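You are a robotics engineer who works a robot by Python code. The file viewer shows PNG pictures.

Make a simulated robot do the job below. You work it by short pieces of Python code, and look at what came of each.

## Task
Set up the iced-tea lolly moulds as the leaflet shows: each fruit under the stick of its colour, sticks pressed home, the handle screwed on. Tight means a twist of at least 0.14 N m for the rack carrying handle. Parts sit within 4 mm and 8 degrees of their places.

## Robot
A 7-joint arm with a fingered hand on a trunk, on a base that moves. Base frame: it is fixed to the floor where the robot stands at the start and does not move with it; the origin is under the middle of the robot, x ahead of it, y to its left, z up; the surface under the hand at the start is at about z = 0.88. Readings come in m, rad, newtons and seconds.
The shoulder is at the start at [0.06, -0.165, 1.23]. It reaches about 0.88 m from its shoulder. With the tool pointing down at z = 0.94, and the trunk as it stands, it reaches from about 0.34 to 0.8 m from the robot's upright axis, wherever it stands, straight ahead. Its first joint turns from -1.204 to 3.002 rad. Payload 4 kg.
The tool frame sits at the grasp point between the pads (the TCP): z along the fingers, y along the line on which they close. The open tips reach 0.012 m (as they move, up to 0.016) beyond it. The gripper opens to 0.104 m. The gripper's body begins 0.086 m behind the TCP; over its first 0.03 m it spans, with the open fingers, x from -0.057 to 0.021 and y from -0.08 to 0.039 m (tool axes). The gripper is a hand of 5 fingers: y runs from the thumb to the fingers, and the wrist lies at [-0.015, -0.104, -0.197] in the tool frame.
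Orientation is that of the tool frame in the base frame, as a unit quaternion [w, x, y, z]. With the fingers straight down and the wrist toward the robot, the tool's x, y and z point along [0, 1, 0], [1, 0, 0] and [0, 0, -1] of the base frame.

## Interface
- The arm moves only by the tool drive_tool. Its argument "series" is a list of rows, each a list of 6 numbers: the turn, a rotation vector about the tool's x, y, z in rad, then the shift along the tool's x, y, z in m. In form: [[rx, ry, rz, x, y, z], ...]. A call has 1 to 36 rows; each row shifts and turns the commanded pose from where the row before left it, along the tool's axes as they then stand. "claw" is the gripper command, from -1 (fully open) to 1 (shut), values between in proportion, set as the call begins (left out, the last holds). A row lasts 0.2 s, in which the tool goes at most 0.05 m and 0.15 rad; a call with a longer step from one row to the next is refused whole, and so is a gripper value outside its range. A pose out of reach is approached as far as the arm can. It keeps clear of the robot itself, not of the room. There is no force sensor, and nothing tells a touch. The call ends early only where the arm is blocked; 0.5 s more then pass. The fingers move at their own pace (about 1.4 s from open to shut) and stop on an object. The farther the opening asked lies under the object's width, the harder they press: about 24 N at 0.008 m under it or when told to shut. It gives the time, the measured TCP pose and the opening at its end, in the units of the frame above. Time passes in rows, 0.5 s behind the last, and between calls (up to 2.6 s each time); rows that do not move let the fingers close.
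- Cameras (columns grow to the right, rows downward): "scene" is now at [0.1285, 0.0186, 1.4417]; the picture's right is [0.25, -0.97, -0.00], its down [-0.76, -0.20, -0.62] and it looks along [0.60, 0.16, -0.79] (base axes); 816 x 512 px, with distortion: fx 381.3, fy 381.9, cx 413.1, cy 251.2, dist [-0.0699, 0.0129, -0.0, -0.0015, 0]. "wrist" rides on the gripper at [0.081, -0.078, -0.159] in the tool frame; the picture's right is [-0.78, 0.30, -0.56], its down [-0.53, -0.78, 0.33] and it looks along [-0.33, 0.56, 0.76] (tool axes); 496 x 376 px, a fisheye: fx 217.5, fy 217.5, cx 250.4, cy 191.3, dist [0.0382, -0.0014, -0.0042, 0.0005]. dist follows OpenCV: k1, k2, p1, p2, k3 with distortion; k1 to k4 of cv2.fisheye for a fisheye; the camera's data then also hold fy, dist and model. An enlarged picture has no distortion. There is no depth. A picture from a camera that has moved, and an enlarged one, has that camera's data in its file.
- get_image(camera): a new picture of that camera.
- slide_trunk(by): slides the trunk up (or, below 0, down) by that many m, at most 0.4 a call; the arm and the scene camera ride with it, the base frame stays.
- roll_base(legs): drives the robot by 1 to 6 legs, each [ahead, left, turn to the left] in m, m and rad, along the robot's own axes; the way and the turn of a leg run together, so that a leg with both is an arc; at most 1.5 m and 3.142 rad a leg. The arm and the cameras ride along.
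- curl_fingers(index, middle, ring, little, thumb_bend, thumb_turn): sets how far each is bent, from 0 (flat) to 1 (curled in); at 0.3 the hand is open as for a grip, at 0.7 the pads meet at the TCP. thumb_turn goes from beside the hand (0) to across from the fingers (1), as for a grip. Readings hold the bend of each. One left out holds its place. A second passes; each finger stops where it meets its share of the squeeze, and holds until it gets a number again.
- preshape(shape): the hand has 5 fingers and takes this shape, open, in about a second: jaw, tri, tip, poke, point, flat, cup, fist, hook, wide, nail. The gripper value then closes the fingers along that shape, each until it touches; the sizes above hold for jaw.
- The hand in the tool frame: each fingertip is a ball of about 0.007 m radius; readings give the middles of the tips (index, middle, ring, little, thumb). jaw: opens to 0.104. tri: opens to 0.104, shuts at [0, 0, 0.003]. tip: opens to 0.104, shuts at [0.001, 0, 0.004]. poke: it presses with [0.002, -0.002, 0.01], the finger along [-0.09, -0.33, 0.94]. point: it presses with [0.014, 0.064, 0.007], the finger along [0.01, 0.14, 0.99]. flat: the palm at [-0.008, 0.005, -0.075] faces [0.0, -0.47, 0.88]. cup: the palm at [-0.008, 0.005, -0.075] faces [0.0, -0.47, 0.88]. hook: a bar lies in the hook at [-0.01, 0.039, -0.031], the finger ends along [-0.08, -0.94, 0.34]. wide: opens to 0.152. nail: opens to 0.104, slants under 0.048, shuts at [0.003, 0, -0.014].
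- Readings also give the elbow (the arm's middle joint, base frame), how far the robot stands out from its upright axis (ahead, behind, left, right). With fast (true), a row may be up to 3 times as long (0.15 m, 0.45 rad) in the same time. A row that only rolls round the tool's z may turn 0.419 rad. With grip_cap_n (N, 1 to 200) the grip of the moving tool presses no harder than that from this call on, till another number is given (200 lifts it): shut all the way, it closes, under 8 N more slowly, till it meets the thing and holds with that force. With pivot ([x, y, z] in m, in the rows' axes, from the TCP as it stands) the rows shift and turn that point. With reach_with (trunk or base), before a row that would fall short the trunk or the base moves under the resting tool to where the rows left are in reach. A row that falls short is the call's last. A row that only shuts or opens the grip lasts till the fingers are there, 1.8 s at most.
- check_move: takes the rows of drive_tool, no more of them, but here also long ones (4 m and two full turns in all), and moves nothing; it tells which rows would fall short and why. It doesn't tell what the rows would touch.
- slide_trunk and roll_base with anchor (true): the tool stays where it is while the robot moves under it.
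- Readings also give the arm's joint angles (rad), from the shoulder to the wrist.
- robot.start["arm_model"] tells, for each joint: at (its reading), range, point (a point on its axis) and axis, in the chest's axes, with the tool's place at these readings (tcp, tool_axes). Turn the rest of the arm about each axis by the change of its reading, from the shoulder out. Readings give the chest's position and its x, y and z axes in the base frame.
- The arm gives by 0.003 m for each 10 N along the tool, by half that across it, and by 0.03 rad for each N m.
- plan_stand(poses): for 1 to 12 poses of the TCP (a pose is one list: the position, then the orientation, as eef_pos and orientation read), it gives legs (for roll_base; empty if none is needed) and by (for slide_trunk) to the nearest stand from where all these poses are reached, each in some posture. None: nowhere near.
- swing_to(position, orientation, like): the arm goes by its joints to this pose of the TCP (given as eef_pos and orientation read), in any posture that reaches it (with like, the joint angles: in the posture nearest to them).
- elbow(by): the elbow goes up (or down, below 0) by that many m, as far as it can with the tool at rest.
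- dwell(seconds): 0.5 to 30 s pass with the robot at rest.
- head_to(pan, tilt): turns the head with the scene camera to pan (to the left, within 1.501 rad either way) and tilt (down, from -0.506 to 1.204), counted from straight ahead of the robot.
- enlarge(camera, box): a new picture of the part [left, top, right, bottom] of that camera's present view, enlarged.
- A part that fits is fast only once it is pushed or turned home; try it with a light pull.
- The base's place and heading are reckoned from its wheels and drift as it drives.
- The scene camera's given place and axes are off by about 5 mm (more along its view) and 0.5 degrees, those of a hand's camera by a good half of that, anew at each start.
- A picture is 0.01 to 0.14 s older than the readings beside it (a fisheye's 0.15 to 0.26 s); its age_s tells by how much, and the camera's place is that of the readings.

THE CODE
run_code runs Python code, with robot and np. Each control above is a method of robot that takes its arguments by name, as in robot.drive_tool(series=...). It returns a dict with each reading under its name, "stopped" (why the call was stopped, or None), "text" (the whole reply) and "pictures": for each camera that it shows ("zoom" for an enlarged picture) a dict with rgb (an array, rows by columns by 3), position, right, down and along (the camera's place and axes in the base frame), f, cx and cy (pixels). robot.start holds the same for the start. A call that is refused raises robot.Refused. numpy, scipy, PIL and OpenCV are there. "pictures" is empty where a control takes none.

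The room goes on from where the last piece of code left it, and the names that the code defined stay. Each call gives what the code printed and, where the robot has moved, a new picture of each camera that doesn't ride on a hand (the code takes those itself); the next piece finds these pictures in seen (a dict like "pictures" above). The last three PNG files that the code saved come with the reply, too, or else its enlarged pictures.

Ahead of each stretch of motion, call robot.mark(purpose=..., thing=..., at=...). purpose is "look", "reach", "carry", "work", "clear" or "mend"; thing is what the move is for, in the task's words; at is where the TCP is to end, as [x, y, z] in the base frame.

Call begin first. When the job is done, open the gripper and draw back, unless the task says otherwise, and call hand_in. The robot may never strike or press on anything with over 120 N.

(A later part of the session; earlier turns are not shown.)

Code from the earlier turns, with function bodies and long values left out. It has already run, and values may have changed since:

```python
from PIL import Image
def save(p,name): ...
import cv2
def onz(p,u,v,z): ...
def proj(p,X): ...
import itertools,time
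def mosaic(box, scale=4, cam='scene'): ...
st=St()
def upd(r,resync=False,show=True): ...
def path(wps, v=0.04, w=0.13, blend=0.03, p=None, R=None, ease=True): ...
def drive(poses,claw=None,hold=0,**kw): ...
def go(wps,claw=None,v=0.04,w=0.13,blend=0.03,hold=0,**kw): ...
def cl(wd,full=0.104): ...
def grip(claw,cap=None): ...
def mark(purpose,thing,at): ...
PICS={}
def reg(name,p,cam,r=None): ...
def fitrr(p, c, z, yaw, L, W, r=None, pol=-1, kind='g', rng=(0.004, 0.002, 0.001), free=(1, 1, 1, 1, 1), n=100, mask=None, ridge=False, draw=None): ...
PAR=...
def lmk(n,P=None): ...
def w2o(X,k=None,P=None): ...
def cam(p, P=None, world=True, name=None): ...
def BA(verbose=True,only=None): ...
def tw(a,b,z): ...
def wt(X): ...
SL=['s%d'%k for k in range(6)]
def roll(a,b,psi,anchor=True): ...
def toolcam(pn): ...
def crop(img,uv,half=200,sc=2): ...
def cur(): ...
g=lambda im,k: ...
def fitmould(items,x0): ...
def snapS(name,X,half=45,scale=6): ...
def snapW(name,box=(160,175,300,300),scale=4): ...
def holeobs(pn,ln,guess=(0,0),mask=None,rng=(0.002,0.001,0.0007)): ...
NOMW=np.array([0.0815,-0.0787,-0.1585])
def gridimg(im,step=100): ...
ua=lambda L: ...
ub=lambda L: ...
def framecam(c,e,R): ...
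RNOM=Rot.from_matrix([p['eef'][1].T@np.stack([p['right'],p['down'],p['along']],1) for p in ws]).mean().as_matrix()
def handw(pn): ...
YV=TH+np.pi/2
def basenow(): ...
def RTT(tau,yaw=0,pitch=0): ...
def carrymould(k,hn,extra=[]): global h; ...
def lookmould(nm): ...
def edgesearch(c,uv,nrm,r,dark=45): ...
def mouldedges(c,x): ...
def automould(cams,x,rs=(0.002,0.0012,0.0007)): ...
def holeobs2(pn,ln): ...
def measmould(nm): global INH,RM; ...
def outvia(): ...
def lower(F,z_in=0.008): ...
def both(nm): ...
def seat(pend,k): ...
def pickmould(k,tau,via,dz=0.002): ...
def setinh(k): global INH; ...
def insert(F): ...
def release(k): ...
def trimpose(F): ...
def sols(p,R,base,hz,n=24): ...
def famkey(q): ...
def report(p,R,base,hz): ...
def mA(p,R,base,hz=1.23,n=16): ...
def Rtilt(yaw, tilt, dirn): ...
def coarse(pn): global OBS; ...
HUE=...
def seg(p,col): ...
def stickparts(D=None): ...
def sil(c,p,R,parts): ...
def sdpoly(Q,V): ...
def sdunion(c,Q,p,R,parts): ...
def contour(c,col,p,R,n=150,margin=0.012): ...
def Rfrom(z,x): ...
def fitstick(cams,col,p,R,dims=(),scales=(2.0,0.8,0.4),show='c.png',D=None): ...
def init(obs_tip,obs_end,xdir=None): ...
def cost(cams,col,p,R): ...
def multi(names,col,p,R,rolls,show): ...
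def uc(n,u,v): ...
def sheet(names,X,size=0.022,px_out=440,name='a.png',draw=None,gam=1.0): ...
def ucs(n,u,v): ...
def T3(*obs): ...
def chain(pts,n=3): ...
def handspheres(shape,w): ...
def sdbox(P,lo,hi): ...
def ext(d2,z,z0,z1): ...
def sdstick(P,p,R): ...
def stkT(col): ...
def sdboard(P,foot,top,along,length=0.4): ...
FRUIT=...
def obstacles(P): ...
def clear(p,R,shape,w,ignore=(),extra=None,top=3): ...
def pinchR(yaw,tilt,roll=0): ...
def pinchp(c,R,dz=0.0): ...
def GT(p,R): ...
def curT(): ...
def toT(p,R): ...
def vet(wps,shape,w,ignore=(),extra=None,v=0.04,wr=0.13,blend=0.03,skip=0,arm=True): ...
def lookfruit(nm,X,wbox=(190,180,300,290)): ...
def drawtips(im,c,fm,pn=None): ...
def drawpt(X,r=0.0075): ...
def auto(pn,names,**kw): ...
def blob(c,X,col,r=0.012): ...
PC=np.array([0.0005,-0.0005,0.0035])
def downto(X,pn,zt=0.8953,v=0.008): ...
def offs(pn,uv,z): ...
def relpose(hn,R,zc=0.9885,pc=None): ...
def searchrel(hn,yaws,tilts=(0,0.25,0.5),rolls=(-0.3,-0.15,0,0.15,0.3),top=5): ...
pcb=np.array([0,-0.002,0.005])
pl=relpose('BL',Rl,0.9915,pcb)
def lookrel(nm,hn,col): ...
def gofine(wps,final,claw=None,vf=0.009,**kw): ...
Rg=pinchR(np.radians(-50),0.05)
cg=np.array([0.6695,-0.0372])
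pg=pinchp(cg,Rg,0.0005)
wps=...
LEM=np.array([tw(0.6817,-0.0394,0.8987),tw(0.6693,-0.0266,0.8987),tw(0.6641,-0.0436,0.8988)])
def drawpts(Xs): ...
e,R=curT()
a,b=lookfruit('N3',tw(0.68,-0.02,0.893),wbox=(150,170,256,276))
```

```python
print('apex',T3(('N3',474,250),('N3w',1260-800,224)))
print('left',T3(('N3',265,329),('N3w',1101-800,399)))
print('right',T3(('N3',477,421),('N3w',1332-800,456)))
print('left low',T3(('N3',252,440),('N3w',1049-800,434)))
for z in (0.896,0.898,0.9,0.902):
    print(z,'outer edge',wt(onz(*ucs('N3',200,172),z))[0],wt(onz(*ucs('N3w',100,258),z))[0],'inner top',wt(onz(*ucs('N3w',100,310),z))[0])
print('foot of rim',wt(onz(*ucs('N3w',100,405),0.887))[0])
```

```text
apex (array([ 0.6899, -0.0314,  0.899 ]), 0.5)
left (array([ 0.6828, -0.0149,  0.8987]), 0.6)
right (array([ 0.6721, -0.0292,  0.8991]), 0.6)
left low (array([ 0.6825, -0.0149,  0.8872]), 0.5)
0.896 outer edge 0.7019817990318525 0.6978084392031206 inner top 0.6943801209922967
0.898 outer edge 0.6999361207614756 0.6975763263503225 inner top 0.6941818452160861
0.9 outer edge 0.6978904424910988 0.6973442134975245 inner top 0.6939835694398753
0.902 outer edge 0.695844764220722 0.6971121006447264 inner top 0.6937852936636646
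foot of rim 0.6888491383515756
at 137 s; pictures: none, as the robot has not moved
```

```python
FRUIT['lemon']=np.array([0.6812,-0.025,0.893])
LEM=np.array([tw(0.6899,-0.0314,0.899),tw(0.6828,-0.0149,0.899),tw(0.6721,-0.0292,0.899)])
Rg=pinchR(np.radians(-95),-0.05);pg=pinchp((0.6822,-0.0225),Rg,0.0003)
print(mA(pg,Rg,basenow()),clear(pg,Rg,'tip',0.026,ignore=('tipfloor',),top=5))
wps=[GT(pg+[0,0,0.032],Rg)]
mark('mend','lemon piece',GT(pg,Rg)[0])
assert vet(wps+[GT(pg,Rg)],'tip',0.026,ignore=('tipfloor',),blend=0.005)
gofine(wps,[GT(pg,Rg)],claw=cl(0.026),blend=0.01,vf=0.007)
a,b=lookfruit('N4',tw(*FRUIT['lemon']));Image.fromarray(gridimg(sheet(('N4','N4w'),tw(*FRUIT['lemon']),0.035,800,draw=drawpts(LEM),gam=0.8))).save('a.png')
```

```text
(0.37, array([ 1.6127,  0.5206, -2.1542,  1.0544, -1.6168,  1.6414, -0.672 ])) [(2.1, 'lemon fruit', 'index'), (2.3, 'rim', 'thumb'), (19.2, 'floor', 'thumb'), (22.4, 'yellow stick', 'thumb'), (24.5, 'blue stick', 'ring')]
8 rows; least clearances [((2.1, 'lemon fruit', 'index'), 7), ((10.5, 'lemon fruit', 'index'), 6), ((23.6, 'lemon fruit', 'index'), 5)]
every row is in reach

t 140.9 pos [0.678  0.0606 0.8992] err mm [0.8 0.2 0.4] rot [-0.003  0.002  0.002] w 0.0267 q [1.567, 0.574, -2.014, 1.121, -1.726, 1.719, -0.644]
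at 141 s; pictures: scene, a.png
```

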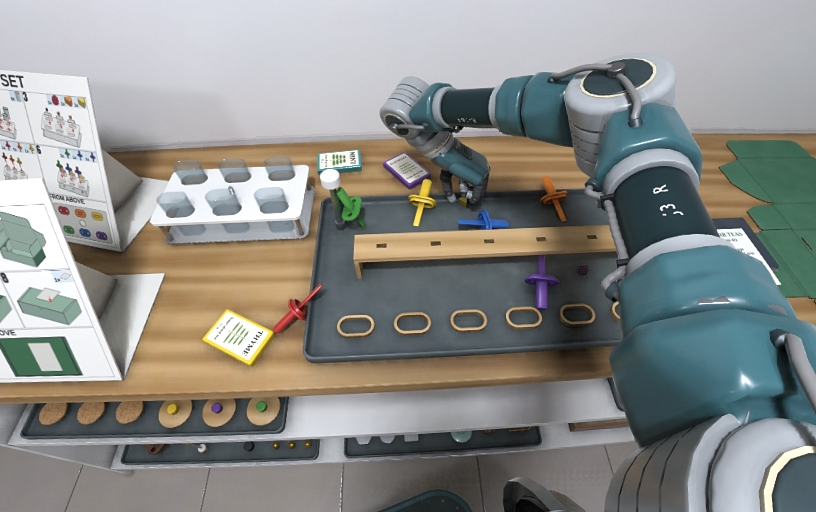

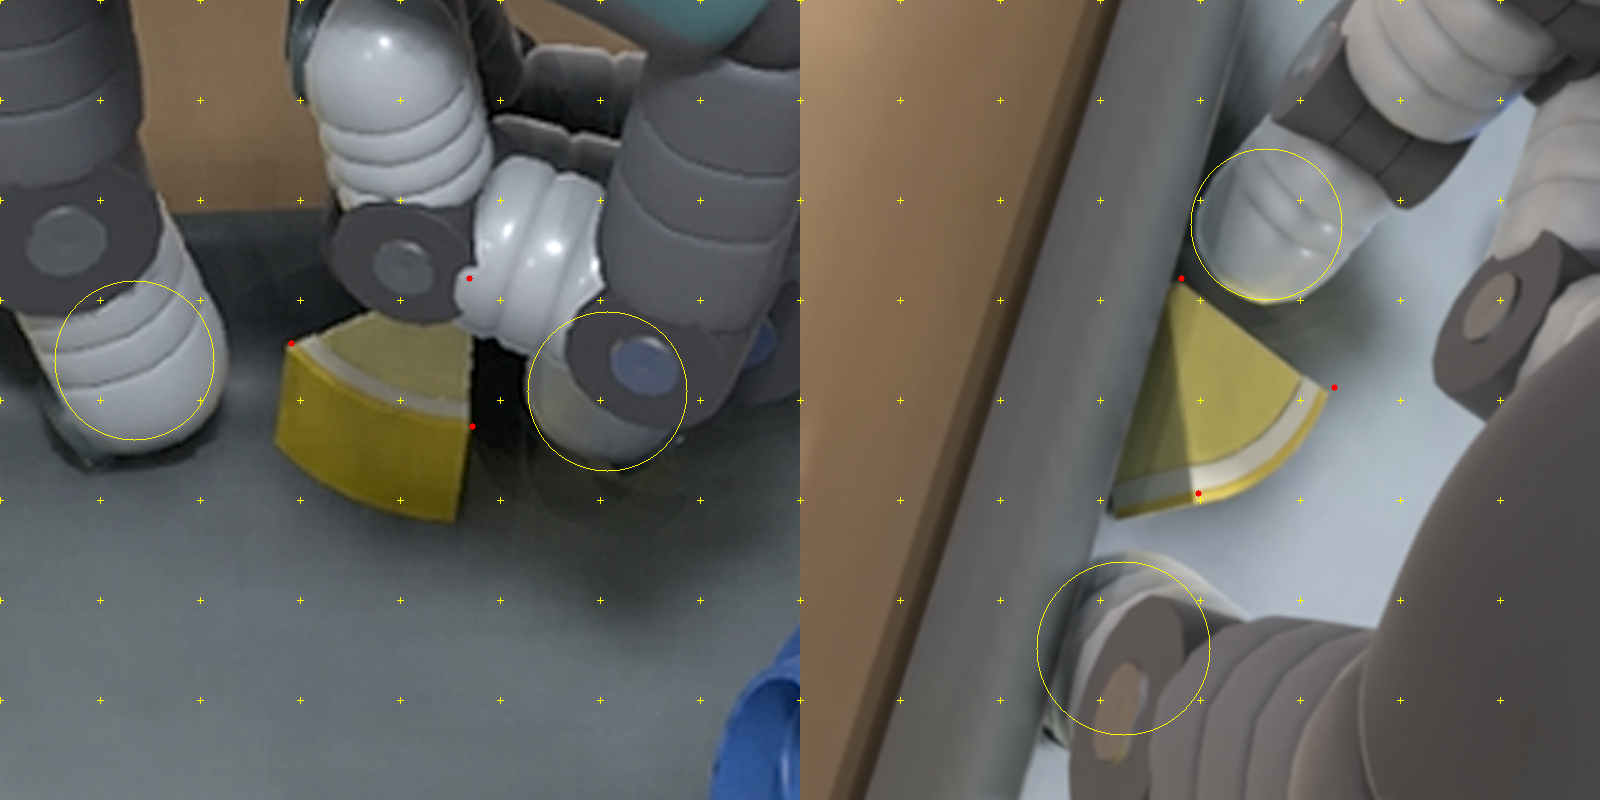

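```python
grip(cl(0.011),cap=2)
a,b=lookfruit('N5',tw(*FRUIT['lemon']));Image.fromarray(gridimg(sheet(('N5','N5w'),tw(*FRUIT['lemon']),0.035,800,draw=drawpts(LEM),gam=0.8))).save('a.png')
```

```text
t 141.8 pos [0.6782 0.0608 0.8993] err mm [1.  0.4 0.5] rot [-0.003  0.002  0.002] w 0.017 q [1.567, 0.574, -2.014, 1.119, -1.726, 1.719, -0.644]  
bend [0.65, 0.94, 0.96, 0.97, 0.63, 1.0] tips [[0.001, 0.0138, 0.0038], [-0.0084, -0.0036, -0.0495], [-0.0246, -0.0069, -0.0577], [-0.0358, -0.008, -0.0633], [-0.0001, -0.0157, 0.002]]
at 142 s; pictures: scene, a.png
```

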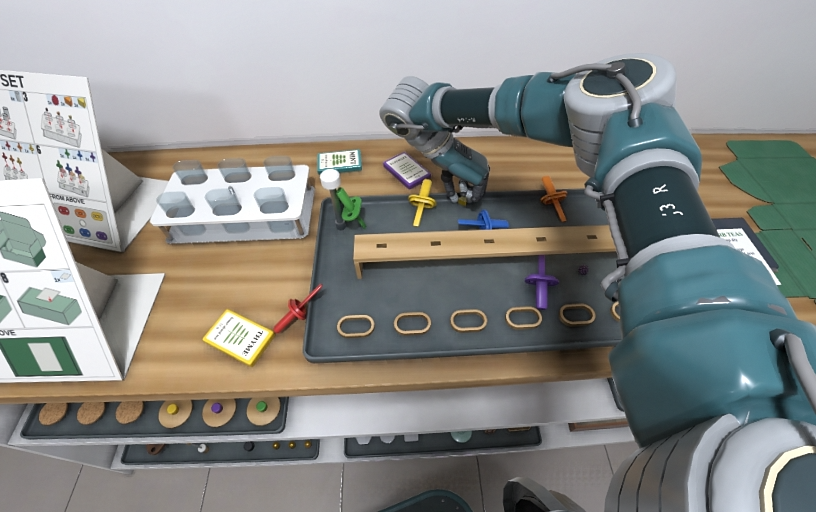

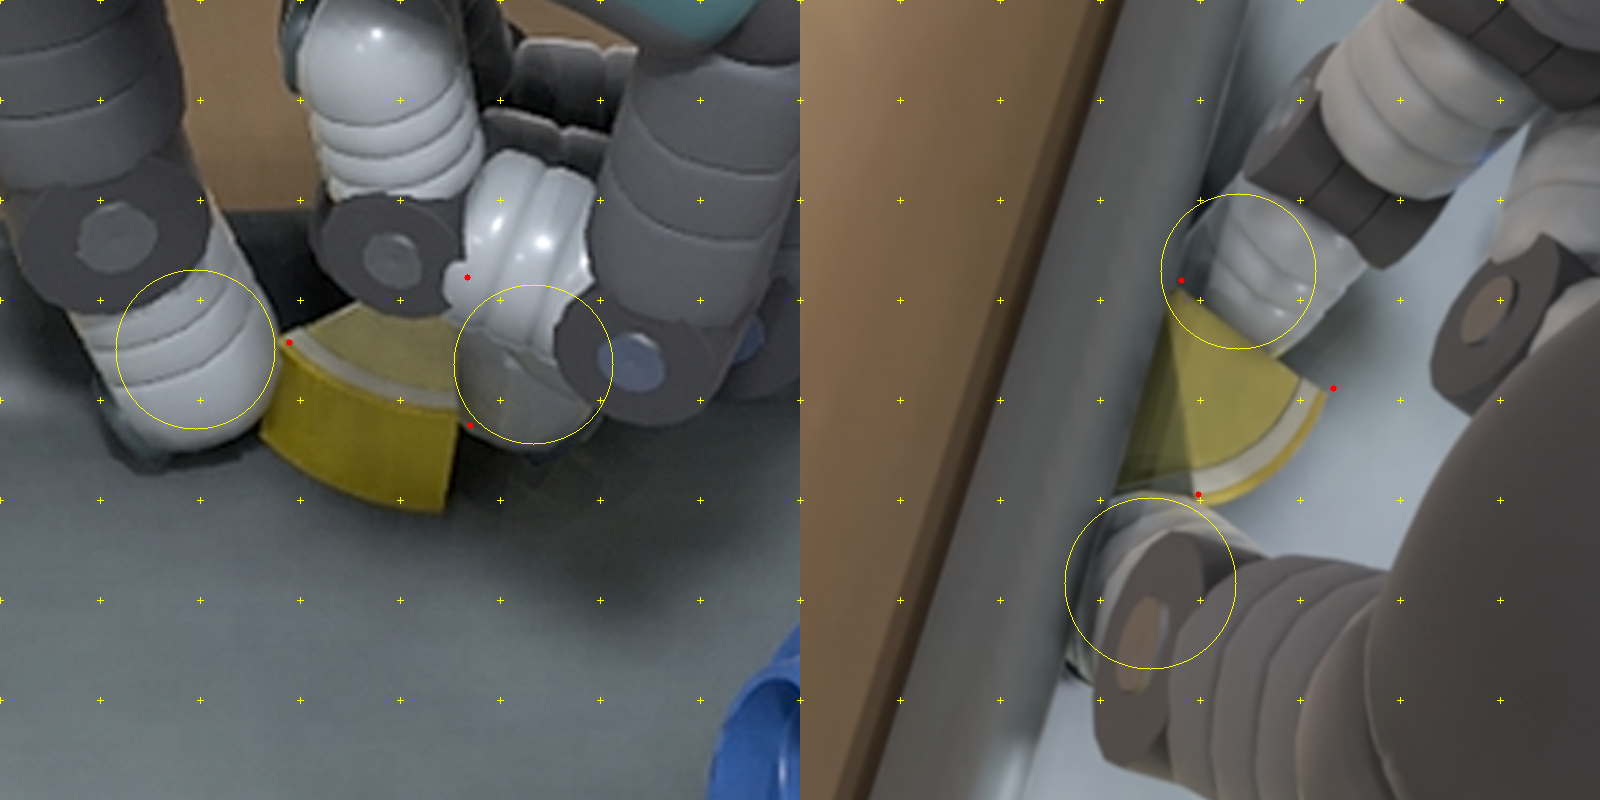

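```python
e,R=curT();go([GT(e+[-0.006,0.001,0.003],R),GT(e+[-0.022,0.006,0.004],R)],v=0.007,blend=0.002)
print(st.r['fingertips'],st.r['width'])
def inhand(nm,size=0.025):
    b=snapW(nm,(195,185,301,291));c=toolcam(nm);px=c['f']/((PC-c['position'])@c['along']);half=int(size*px)
    c0=dict(c,position=NOMW+RNOM@PAR['mw'][:3],right=RNOM[:,0],down=RNOM[:,1],along=RNOM[:,2])
    im,_=crop(b['rgb'],proj(c0,PC)[0],half,300/half);return cv2.resize(im,(600,600))
def oldinhand(nm,size=0.025):
    b=PICS[nm];c=toolcam(nm);px=c['f']/((PC-c['position'])@c['along']);half=int(size*px)
    c0=dict(c,position=NOMW+RNOM@PAR['mw'][:3],right=RNOM[:,0],down=RNOM[:,1],along=RNOM[:,2])
    im,_=crop(b['rgb'],proj(c0,PC)[0],half,300/half);return cv2.resize(im,(600,600))
i1=inhand('N6w');Image.fromarray(gridimg(np.hstack([oldinhand('N5w'),i1]))).save('a.png')
```

```text
t 143.1 pos [0.6571 0.0635 0.9016] err mm [ 2.5 -0.1 -1.2] rot [-0.003  0.002  0.002] w 0.0149 q [1.593, 0.604, -2.033, 1.23, -1.707, 1.726, -0.567]  
[[0.0003, 0.0132, 0.003], [-0.0084, -0.0039, -0.0513], [-0.0248, -0.0066, -0.0587], [-0.0357, -0.0076, -0.0648], [0.0, -0.0144, 0.0022]] 0.0149
at 143 s; pictures: scene, a.png
```

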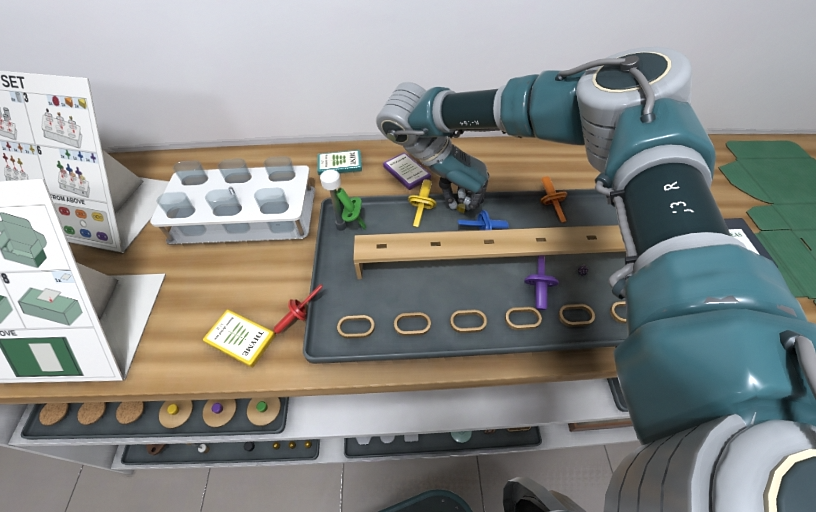

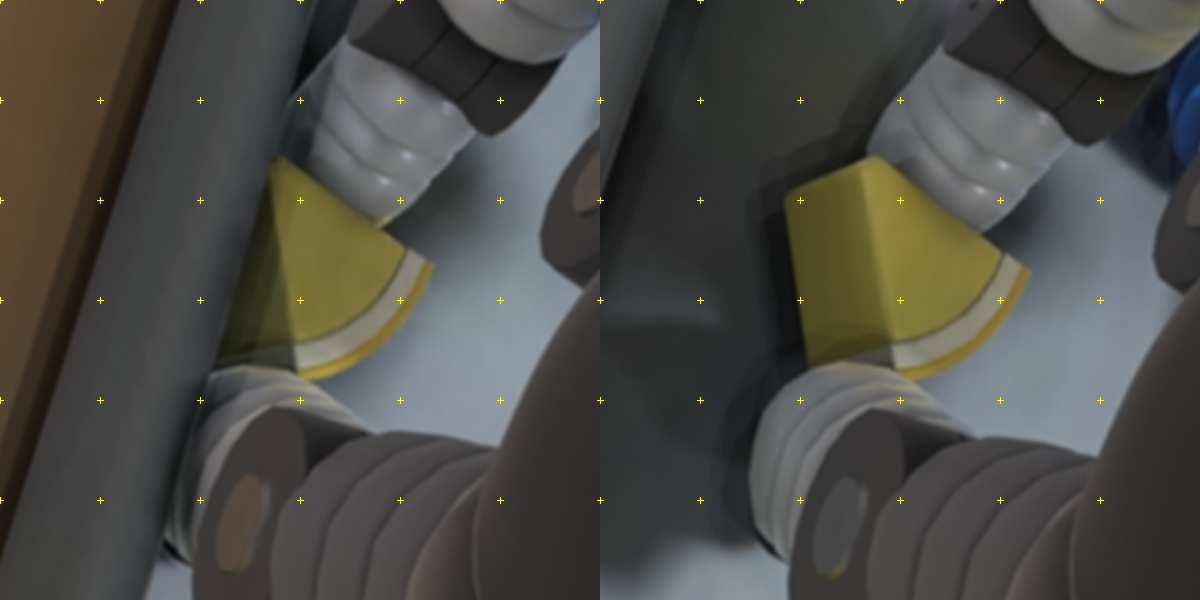

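```python
mark('carry','lemon piece',w2o(np.r_[lmk('BR')[:2],0.99]))
e,R=curT();go([GT(e+[0,0.002,0.014],R)],v=0.003)
print(st.r['fingertips'],st.r['width'])
i2=inhand('N7w');Image.fromarray(gridimg(np.hstack([i1,i2]))).save('a.png')
```

```text
t 144.8 pos [0.6544 0.0659 0.916 ] err mm [ 0.   0.3 -0.8] rot [-0.001  0.002  0.002] w 0.014 q [1.618, 0.607, -2.026, 1.25, -1.698, 1.754, -0.565]  
[[0.0011, 0.0126, 0.004], [-0.0084, -0.0039, -0.0513], [-0.0248, -0.0066, -0.0587], [-0.0357, -0.0076, -0.0648], [-0.0017, -0.0157, 0.0023]] 0.014
at 145 s; pictures: scene, a.png
```

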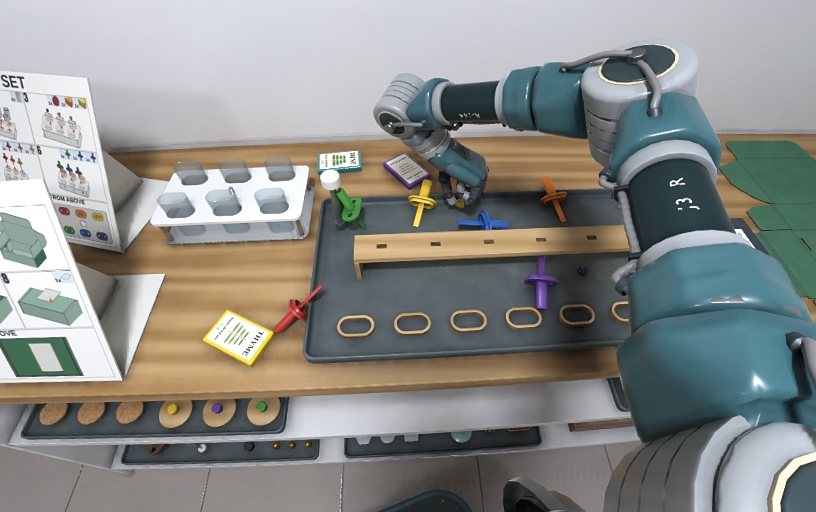

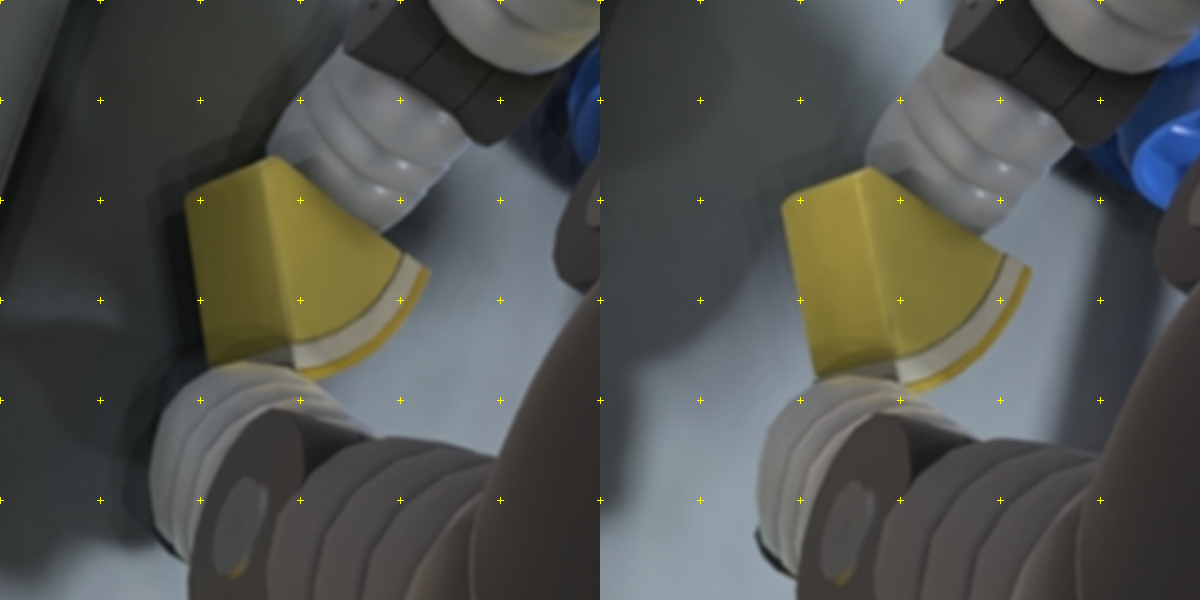

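```python
upd(robot.dwell(seconds=1.5));print(st.r['fingertips'],st.r['width'])
i3=inhand('N8w');Image.fromarray(gridimg(np.hstack([i2,i3]))).save('a.png')
```

```text
t 146.3 pos [0.6544 0.066  0.916 ] err mm [ 0.   0.4 -0.8] rot [-0.003  0.002  0.002] w 0.0161 q [1.618, 0.607, -2.026, 1.25, -1.698, 1.754, -0.565]  
[[0.0006, 0.0131, 0.0047], [-0.0084, -0.0039, -0.0513], [-0.0248, -0.0066, -0.0587], [-0.0357, -0.0076, -0.0648], [-0.0002, -0.0159, 0.0017]] 0.0161
at 146 s; pictures: scene, a.png
```

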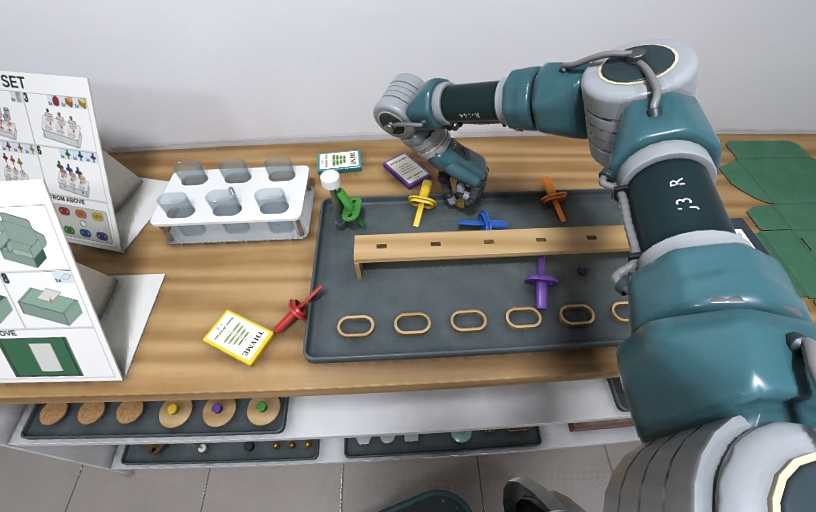

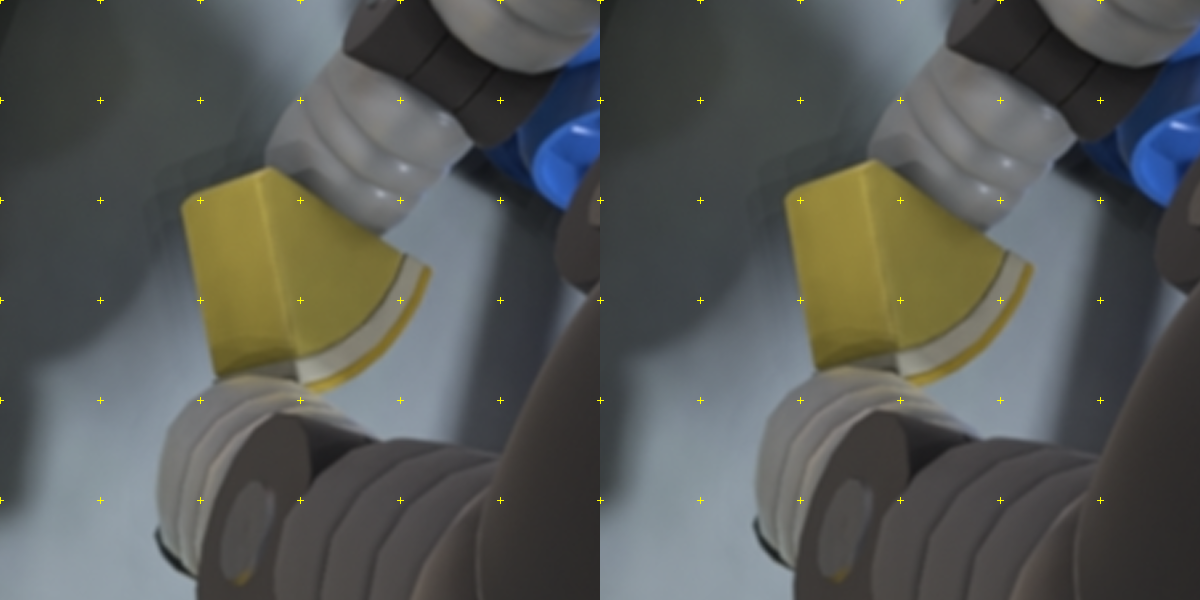

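```python
def carryfruit(hn,Rl,via,zc=0.9895,ignore=()):
    global pl
    pl=relpose(hn,Rl,zc,pcb)
    wps=via+[GT(pl+[0,0,0.035],Rl),GT(pl+[0,0,0.014],Rl)]
    assert vet(wps+[GT(pl,Rl)],'tip',0.015,ignore=ignore+('tipfloor',),blend=0.02)
    gofine(wps,[GT(pl,Rl)],blend=0.02,vf=0.007)
pcb=np.array([0.0,-0.002,0.0045]);Rl=pinchR(np.radians(-20),0.3)
e,R=curT()
carryfruit('BR',Rl,[GT(e+[0,0.02,0.06],R),GT((0.69,0.12,1.05),pinchR(np.radians(-55),0.2)),GT((0.705,0.25,1.055),Rl)],ignore=('lemon fruit',))
HUE['lemon']=(50,9,0.4);lookrel('O1','BR','lemon')
```

```text
16 rows; least clearances [((4.9, 'mould BR', 'thumb'), 15), ((22.8, 'mould BR', 'thumb'), 14), ((26.8, 'yellow stick', 'thumb'), 0)]
every row is in reach

t 150.5 pos [0.6734 0.4105 0.9928] err mm [ 1.   1.5 -1. ] rot [-0.004  0.004 -0.002] w 0.014 q [1.663, 0.199, -1.918, 1.148, -2.075, 1.129, -1.223]  
by the hand [ 0.5  1.1 11.9]
fruit minus rim centre [ 6.8 -0.2  7.5] [0.0006169759091838266, 0.0006169759091837622]
at 150 s; pictures: scene, a.png
```

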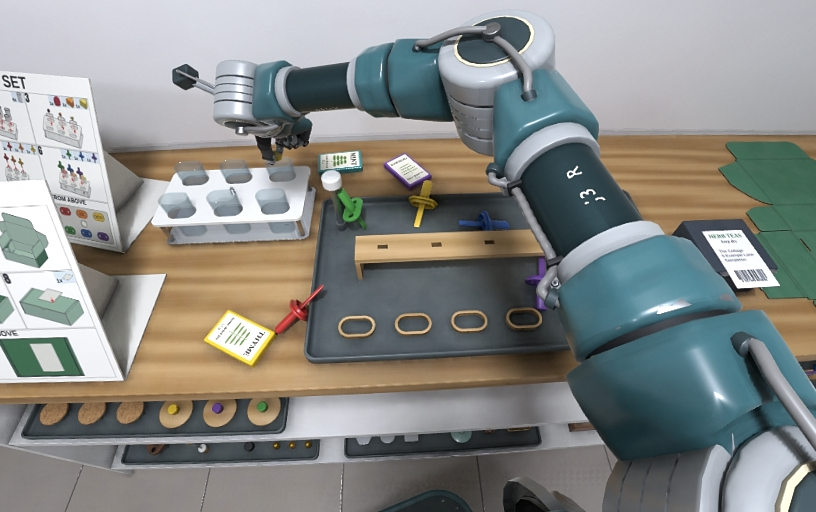

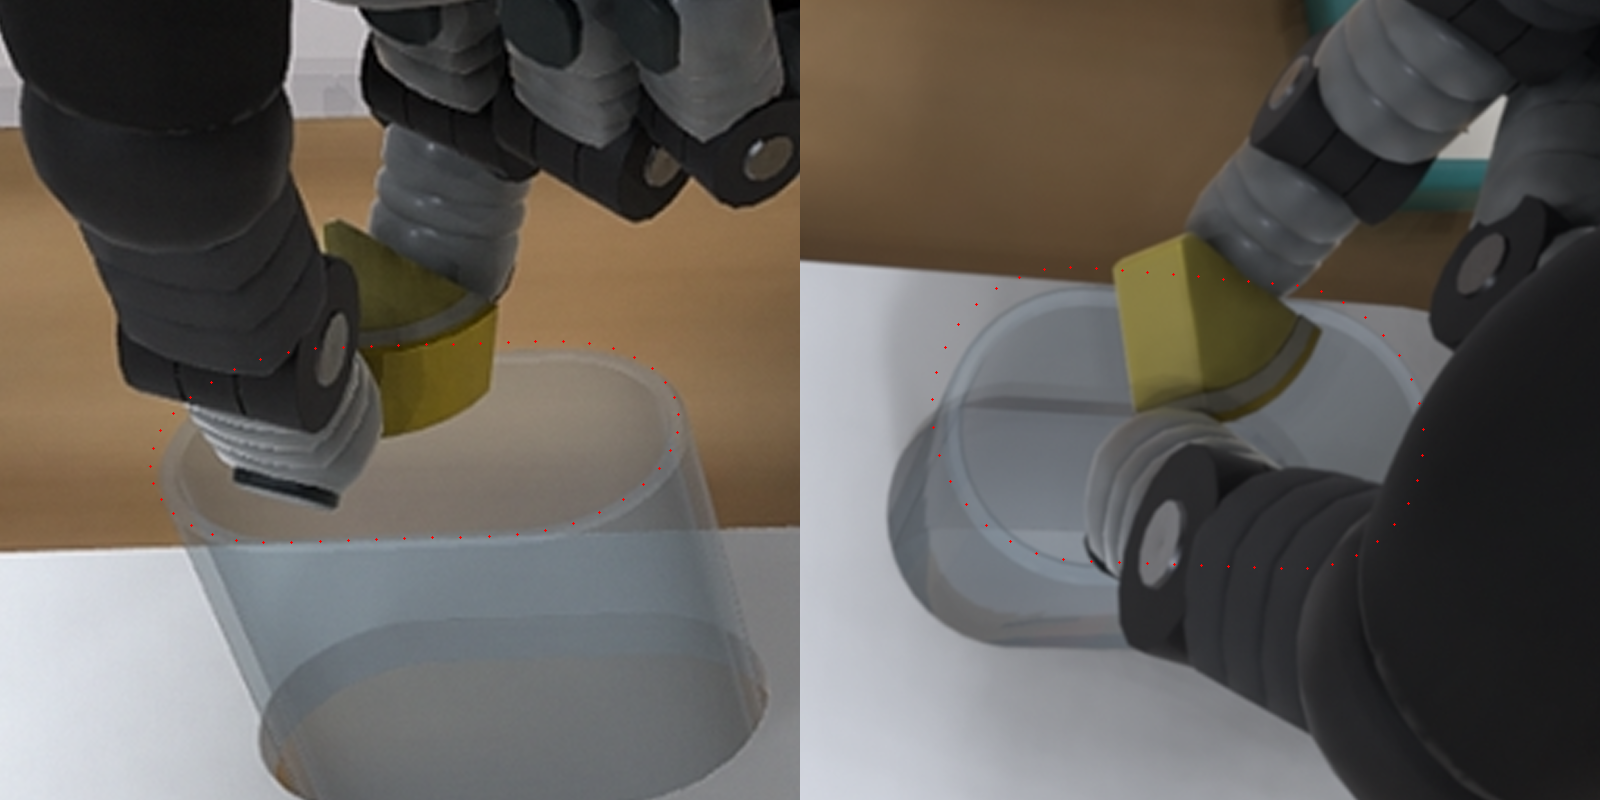

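```python
hh=wt(lmk('BR'));hh[2]=0.978
print('apex',(T3(('O1',332,222),('O1w',390,234))[0]-hh)*1000,T3(('O1',332,222),('O1w',390,234))[1])
print('corner',(T3(('O1',497,306),('O1w',522,330))[0]-hh)*1000)
for n in ('O1','O1w'):
    for z in (0.976,0.978): print(n,z,(wt(np.r_[fitrr(cam(n),lmk('BR')-[0.001,0,0],z,YV,0.0505,0.0285,ridge=True,free=(1,1,0,0,0),rng=(0.002,0.001))['x'][:2],0])-hh)[:2]*1000)
```

```text
apex [12.154   4.8526 17.855 ] 0.4
corner [  5.7377 -10.559   11.9   ]
O1 0.976 [ 0.9478 -0.1006]
O1 0.978 [-1.4245 -0.9758]
O1w 0.976 [-1.6481 -1.8141]
O1w 0.978 [-2.3396 -1.4474]
at 150 s; pictures: none, as the robot has not moved
```

```python
e,R=curT();drive([GT(e+[-0.003,0,-0.001],R),GT(e+[-0.0055,0,-0.002],R)])
mark('clear','lemon piece',st.p+[0,0,0.03]);grip(cl(0.03),cap=12)
b=snapW('O2w',(170,180,300,310));save(b,'a.png')
a=snapS('O2',lmk('BR')-[0,0,0.02],half=42);save(a,'b.png')
```

```text
t 151.3 pos [0.6683 0.4098 0.991 ] err mm [ 1.4  1.5 -0.8] rot [-0.005  0.003 -0.002] w 0.014 q [1.665, 0.204, -1.92, 1.171, -2.082, 1.136, -1.204]  
t 152.6 pos [0.6682 0.41   0.991 ] err mm [ 1.3  1.7 -0.8] rot [-0.005  0.003 -0.002] w 0.0287 q [1.665, 0.204, -1.92, 1.171, -2.082, 1.136, -1.204]  
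bend [0.58, 0.93, 0.95, 0.96, 0.59, 1.0] tips [[-0.0001, 0.022, 0.0041], [-0.008, -0.0039, -0.0471], [-0.0258, -0.0061, -0.0561], [-0.0357, -0.0078, -0.063], [-0.0004, -0.0225, 0.003]]
at 153 s; pictures: scene, a.png, b.png
```

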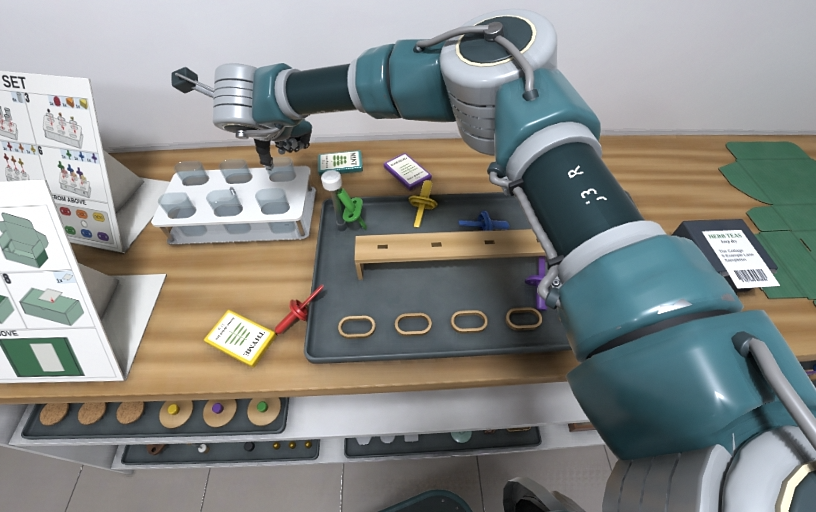

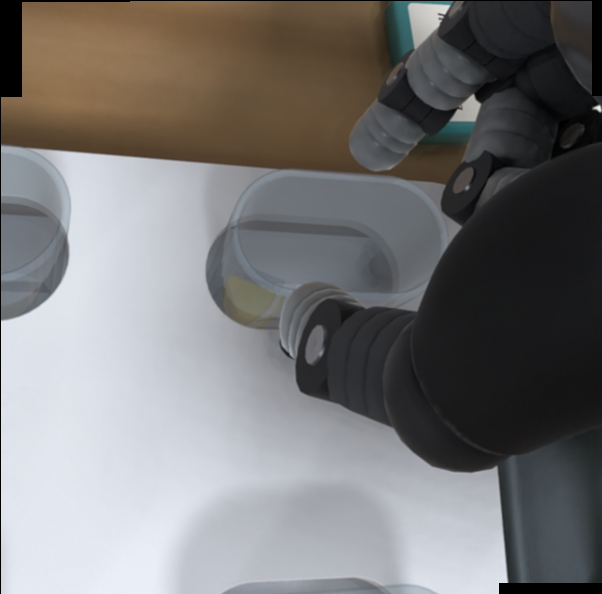

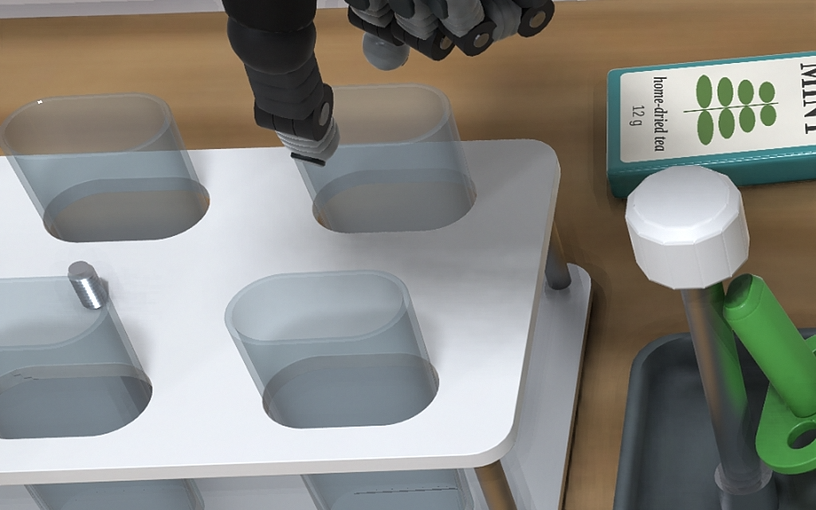

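```python
del FRUIT['lemon']
c=cam('I0w');f=lambda u,v:np.array([u,v])/6+[650-60,750-60]
cor=onz(c,*f(328,430),0.887);ap=onz(c,*f(248,160),0.887);print('corner',wt(cor),'other end',wt(ap),np.linalg.norm(cor-ap))
print('vertical edge test',proj(c,[cor,cor+[0,0,0.006]]),f(328,430),f(482,388))
print('apex edge test',proj(c,[ap,ap+[0,0,0.002]]),f(248,160),f(262,148))
Image.fromarray(gridimg(sheet(('I0w','K0w','J1','MS0'),tw(0.553,-0.215,0.89),0.02,440,gam=0.7))).save('a.png')
```

```text
corner [ 0.5466 -0.2181  0.887 ] other end [ 0.5575 -0.204   0.887 ] 0.01778204354479949
vertical edge test [[644.6104 761.5992]
 [656.4314 758.4261]] [644.6667 761.6667] [670.3333 754.6667]
apex edge test [[631.2819 716.6013]
 [635.1562 715.3723]] [631.3333 716.6667] [633.6667 714.6667]
at 153 s; pictures: a.png
```

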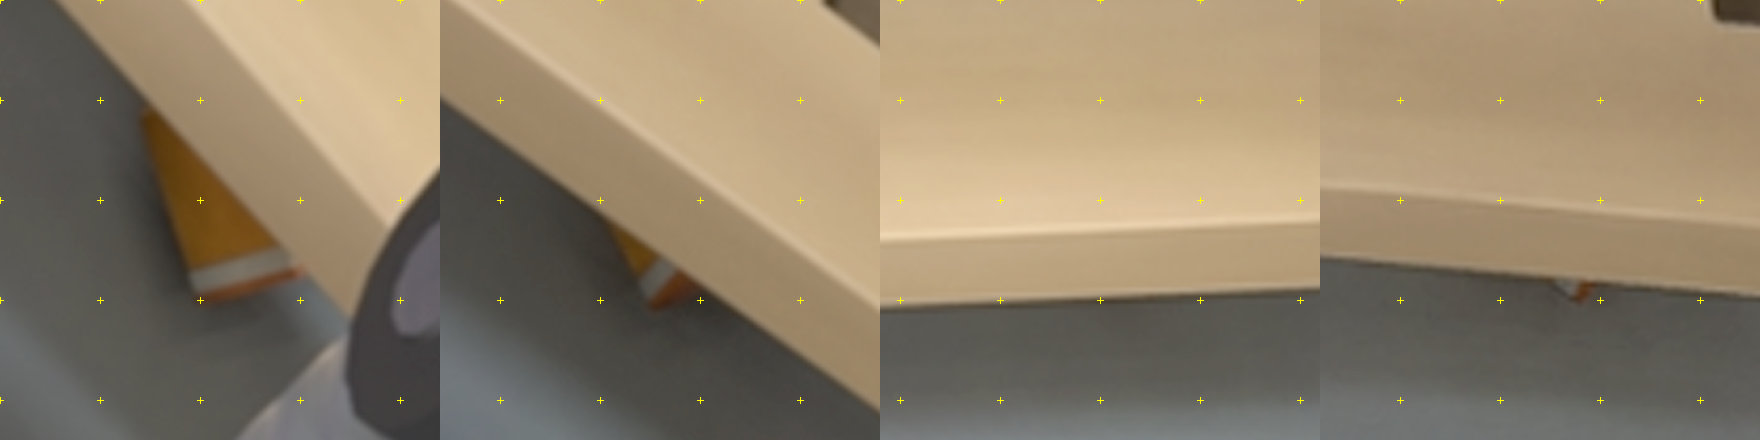

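```python
OR=np.array([(0.5575,-0.204),(0.5466,-0.2181),(0.5643,-0.2205)]);FRUIT['orange']=np.array([0.556,-0.2145,0.893])
cg=np.array([0.5556,-0.213])
for y in (78,82,86,90):
    for t in (34,37,40,43):
        R=pinchR(np.radians(y),np.radians(t));p=pinchp(cg,R);print(y,t,clear(p,R,'tip',0.028,ignore=('orange fruit','tipfloor'),top=2),mA(p,R,basenow())[0])
Rg=pinchR(np.radians(85),np.radians(39));pg=pinchp(cg,Rg,0.0003)
e,R=curT()
wps=[GT(e+[0,0,0.045],R),GT((0.61,0.13,1.08),pinchR(np.radians(-85),0.25)),GT((0.55,-0.06,1.05),pinchR(np.radians(-175),0.35)),GT(pg-0.1*Rg[:,2]+[-0.03,0,0.0],pinchR(np.radians(-262),0.6)),GT(pg-0.045*Rg[:,2],Rg)]
vet(wps+[GT(pg,Rg)],'tip',0.028,ignore=('tipfloor',),wr=0.14,blend=0.02)
for p,R in wps: print(mA(*toT(p,R),basenow()))
```

```text
78 34 [(-0.5, 'stand', 'thumb'), (14.3, 'orange stick', 'little')] 0.34
78 37 [(1.7, 'stand', 'thumb'), (11.0, 'orange stick', 'little')] 0.27
78 40 [(3.8, 'stand', 'thumb'), (7.7, 'orange stick', 'little')] -1
78 43 [(4.4, 'orange stick', 'little'), (4.7, 'floor', 'little')] -1
82 34 [(2.1, 'stand', 'thumb'), (13.6, 'orange stick', 'little')] 0.29
82 37 [(4.2, 'stand', 'thumb'), (10.2, 'orange stick', 'little')] 0.25
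82 40 [(6.3, 'stand', 'thumb'), (6.8, 'orange stick', 'little')] -1
82 43 [(3.4, 'orange stick', 'little'), (4.7, 'floor', 'little')] -1
86 34 [(4.3, 'stand', 'index'), (13.9, 'orange stick', 'little')] 0.24
86 37 [(6.2, 'stand', 'index'), (10.5, 'orange stick', 'little')] 0.2
86 40 [(7.1, 'orange stick', 'little'), (8.2, 'floor', 'little')] -1
86 43 [(3.9, 'orange stick', 'little'), (4.7, 'floor', 'little')] -1
90 34 [(2.0, 'stand', 'index'), (15.1, 'floor', 'little')] 0.25
90 37 [(4.0, 'stand', 'index'), (11.7, 'floor', 'little')] -1
90 40 [(5.9, 'stand', 'index'), (8.2, 'floor', 'little')] -1
90 43 [(4.7, 'floor', 'little'), (5.8, 'orange stick', 'little')] -1
36 rows; least clearances [((3.2, 'orange fruit', 'thumb'), 35), ((8.5, 'stand', 'thumb'), 34), ((13.6, 'stand', 'thumb'), 33)]
would fall short: row 34 (row 34: joint 3, 6 at its end (1 is at the shoulder); short by 0.008 m and 0.035 rad; another posture of the arm reaches the last pose; with reach_with the robot looks for a place from which the rows are in reach)

(0.63, array([ 1.6349,  0.2293, -1.7217,  1.1451, -2.1386,  1.2515, -1.3304]))
(0.23, array([ 2.0298,  0.3713, -2.1252,  1.5597, -1.5305,  1.782 , -0.2508]))
(0.06, array([ 1.9763,  0.7435, -2.2397,  1.4163, -0.9846,  1.9465,  0.8585]))
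(-1, None)
(-1, None)
at 153 s; pictures: scene
```

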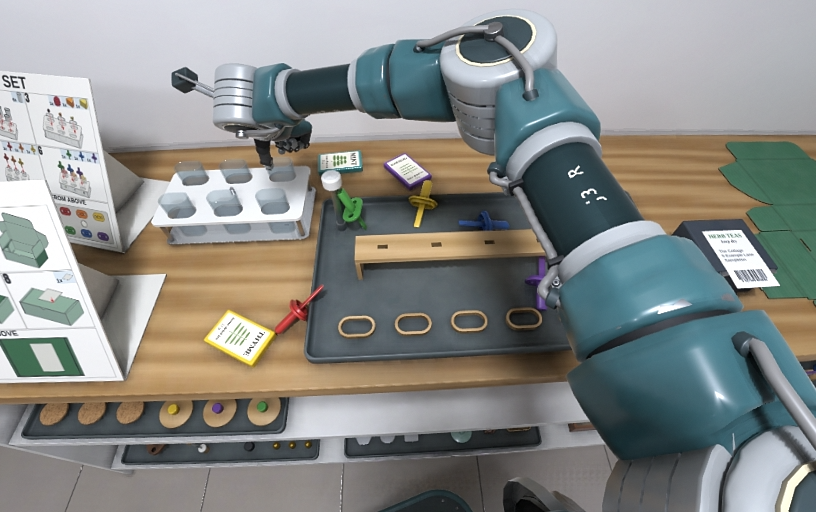

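```python
Rbb=pinchR(np.radians(90),np.radians(33));pbb=pinchp(FRUIT['blue'],Rbb)
Rbk=pinchR(np.radians(-90),np.radians(30));pbk=pinchp(FRUIT['black'],Rbk)
Rli=pinchR(np.radians(-5),0);pli=pinchp(FRUIT['lime'],Rli)
def relbest(hn,base,hz):
    return max(mA(relpose(hn,R),R,base,hz,12)[0] for R in (pinchR(np.radians(15),0.5,-0.25),pinchR(np.radians(25),0.3,-0.25),pinchR(0,0.4,0)))
res=[];t=time.time()
for a,b,ps,hz in itertools.product((0.02,0.05),(0.05,0.0,-0.05),(0.2,0.35,0.5,0.65),(1.23,1.28)):
    base=(a,b,ps)
    v=[min(mA(pg-d*Rg[:,2],Rg,base,hz)[0] for d in (0,0.06))]
    if v[0]<0.15: continue
    v+=[min(mA(pbb-d*Rbb[:,2],Rbb,base,hz)[0] for d in (0,0.06)),mA(pbk,Rbk,base,hz)[0],mA(pli,Rli,base,hz)[0],relbest('BM',base,hz),relbest('FL',base,hz)]
    res.append((min(v),base,hz,v))
res.sort(key=lambda r:-r[0])
for r_ in res[:14]: print(r_)
```

```text
(0.25, (0.02, -0.05, 0.65), 1.28, [0.4, 0.6, 0.25, 0.4, 0.59, 0.35])
(0.18, (0.02, 0.0, 0.5), 1.23, [0.25, 0.46, 0.18, 0.78, 0.58, 0.39])
(0.16, (0.02, 0.05, 0.65), 1.23, [0.16, 0.37, 0.16, 0.31, 0.7, 0.65])
(0.16, (0.05, 0.05, 0.2), 1.23, [0.2, 0.43, 0.21, 0.44, 0.37, 0.16])
(0.16, (0.05, -0.05, 0.5), 1.28, [0.5, 0.67, 0.2, 0.46, 0.39, 0.16])
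(0.15, (0.05, 0.05, 0.35), 1.23, [0.21, 0.44, 0.15, 0.22, 0.56, 0.35])
(0.15, (0.05, 0.0, 0.35), 1.23, [0.34, 0.53, 0.15, 0.36, 0.43, 0.19])
(0.15, (0.05, 0.0, 0.5), 1.28, [0.38, 0.59, 0.15, 0.4, 0.49, 0.37])
(0.14, (0.02, 0.0, 0.65), 1.23, [0.25, 0.47, 0.14, 0.64, 0.73, 0.5])
(0.11, (0.05, 0.05, 0.5), 1.23, [0.22, 0.45, 0.11, 0.54, 0.7, 0.48])
(0.11, (0.05, -0.05, 0.5), 1.23, [0.42, 0.63, 0.11, 0.61, 0.46, 0.22])
(0.1, (0.02, 0.0, 0.5), 1.28, [0.29, 0.5, 0.24, 0.1, 0.55, 0.33])
(0.09, (0.02, -0.05, 0.65), 1.23, [0.38, 0.55, 0.09, 0.64, 0.64, 0.4])
(0.04, (0.05, -0.05, 0.65), 1.28, [0.51, 0.69, 0.04, 0.45, 0.54, 0.4])
at 153 s; pictures: none, as the robot has not moved
```

```python
mark('reach','orange piece',GT(pg,Rg)[0])
e,R=curT()
wps=[GT(e+[0,0,0.05],R),GT((0.64,0.15,1.07),pinchR(np.radians(-60),0.2)),GT((0.55,-0.08,1.03),pinchR(np.radians(-125),0.2))]
assert vet(wps,'tip',0.03,wr=0.14,blend=0.025)
go(wps,w=0.14,blend=0.025,claw=cl(0.029))
r=roll(0.03,-0.04,0.6,anchor=False)
upd(robot.slide_trunk(by=0.04),resync=True)
upd(robot.head_to(pan=-0.6,tilt=0.95),resync=True)
def register(nm,box=(150,150,700,350)):
    p=reg(nm,mosaic(list(box),3.5),'scene');coarse(nm);ok=auto(nm,SL,quiet=True);BA(False,only=['st%d'%st.stand,'n_'+nm]);print(ok,PAR['st%d'%st.stand]);return p
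P1=register('P1');print(basenow(),curT()[0]);save(P1,'a.png')
```

```text
16 rows; least clearances [((24.5, 'mould BR', 'index'), 0), ((34.0, 'handle', 'thumb'), 4), ((37.8, 'handle', 'thumb'), 5)]
every row is in reach

t 156.2 pos [ 0.5547 -0.0104  1.0308] err mm [1.2 2.2 0.8] rot [-0.004 -0.001  0.   ] w 0.0285 q [1.991, 0.897, -2.154, 1.808, -1.447, 1.95, 0.216]  
t 158.1 pos [0.5894 0.0195 1.0295] err mm [0. 0. 0.] rot [0. 0. 0.] w 0.0285 q [1.991, 0.899, -2.154, 1.806, -1.447, 1.95, 0.215]  
base [0.0355, -0.0356, 0.727] wanted [ 0.0326 -0.0378] 0.7250749522526339 chest [0.043, -0.0358, 1.2283] [0.563, 0.24, 0.24, 0.504]
t 159.2 pos [0.5902 0.0201 1.0688] err mm [0. 0. 0.] rot [0. 0. 0.] w 0.0285 q [1.997, 0.899, -2.159, 1.808, -1.445, 1.95, 0.215]  
t 160.4 pos [0.59   0.0209 1.07  ] err mm [0. 0. 0.] rot [0. 0. 0.] w 0.0285 q [1.997, 0.897, -2.157, 1.806, -1.443, 1.951, 0.213]  
['s0', 's1', 's2', 's3', 's4', 's5'] [ 0.0043 -0.0117 -0.0212]
(np.float64(0.03311467762709644), np.float64(-0.03904959889540254), np.float64(0.607157726777276)) [ 0.5903 -0.0489  1.07  ]
at 160 s; pictures: scene
```

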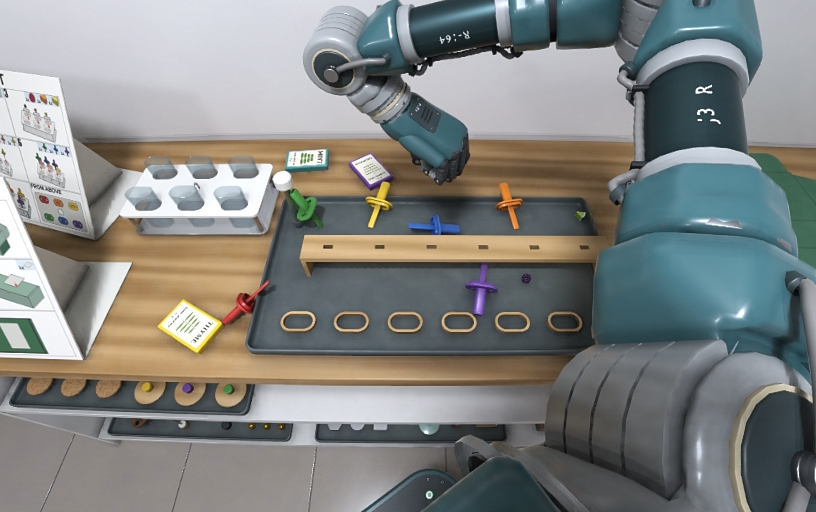

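```python
W=robot.get_image(camera='wrist')['pictures']['wrist']; Image.fromarray(W['rgb']).resize((992,752)).save('a.png')
print(proj(W,w2o(np.array([tw(*FRUIT[n]) for n in ('orange','blue','lime')]))))
P1w=reg('P1w',mosaic([120,70,330,300],5,'wrist'),'wrist');save(P1w,'b.png');print(auto('P1w',SL))
```

```text
[[230.3966 178.4575]
 [226.8005 240.315 ]
 [192.4155 117.6503]]
P1w s2 [1.8 0.9] [1.6004 0.0197 0.0082] 0.64 rejected
P1w s3 [ 1.2 -0.3] [1.2879 0.0175 0.0075] 0.61 rejected
P1w s4 [-1.6 -1.6] [1.7153 0.0161 0.0084] 1.0 
P1w s5 [-1.5 -1.6] [1.7128 0.016  0.0082] 0.99 
['s4', 's5']
at 160 s; pictures: a.png, b.png
```

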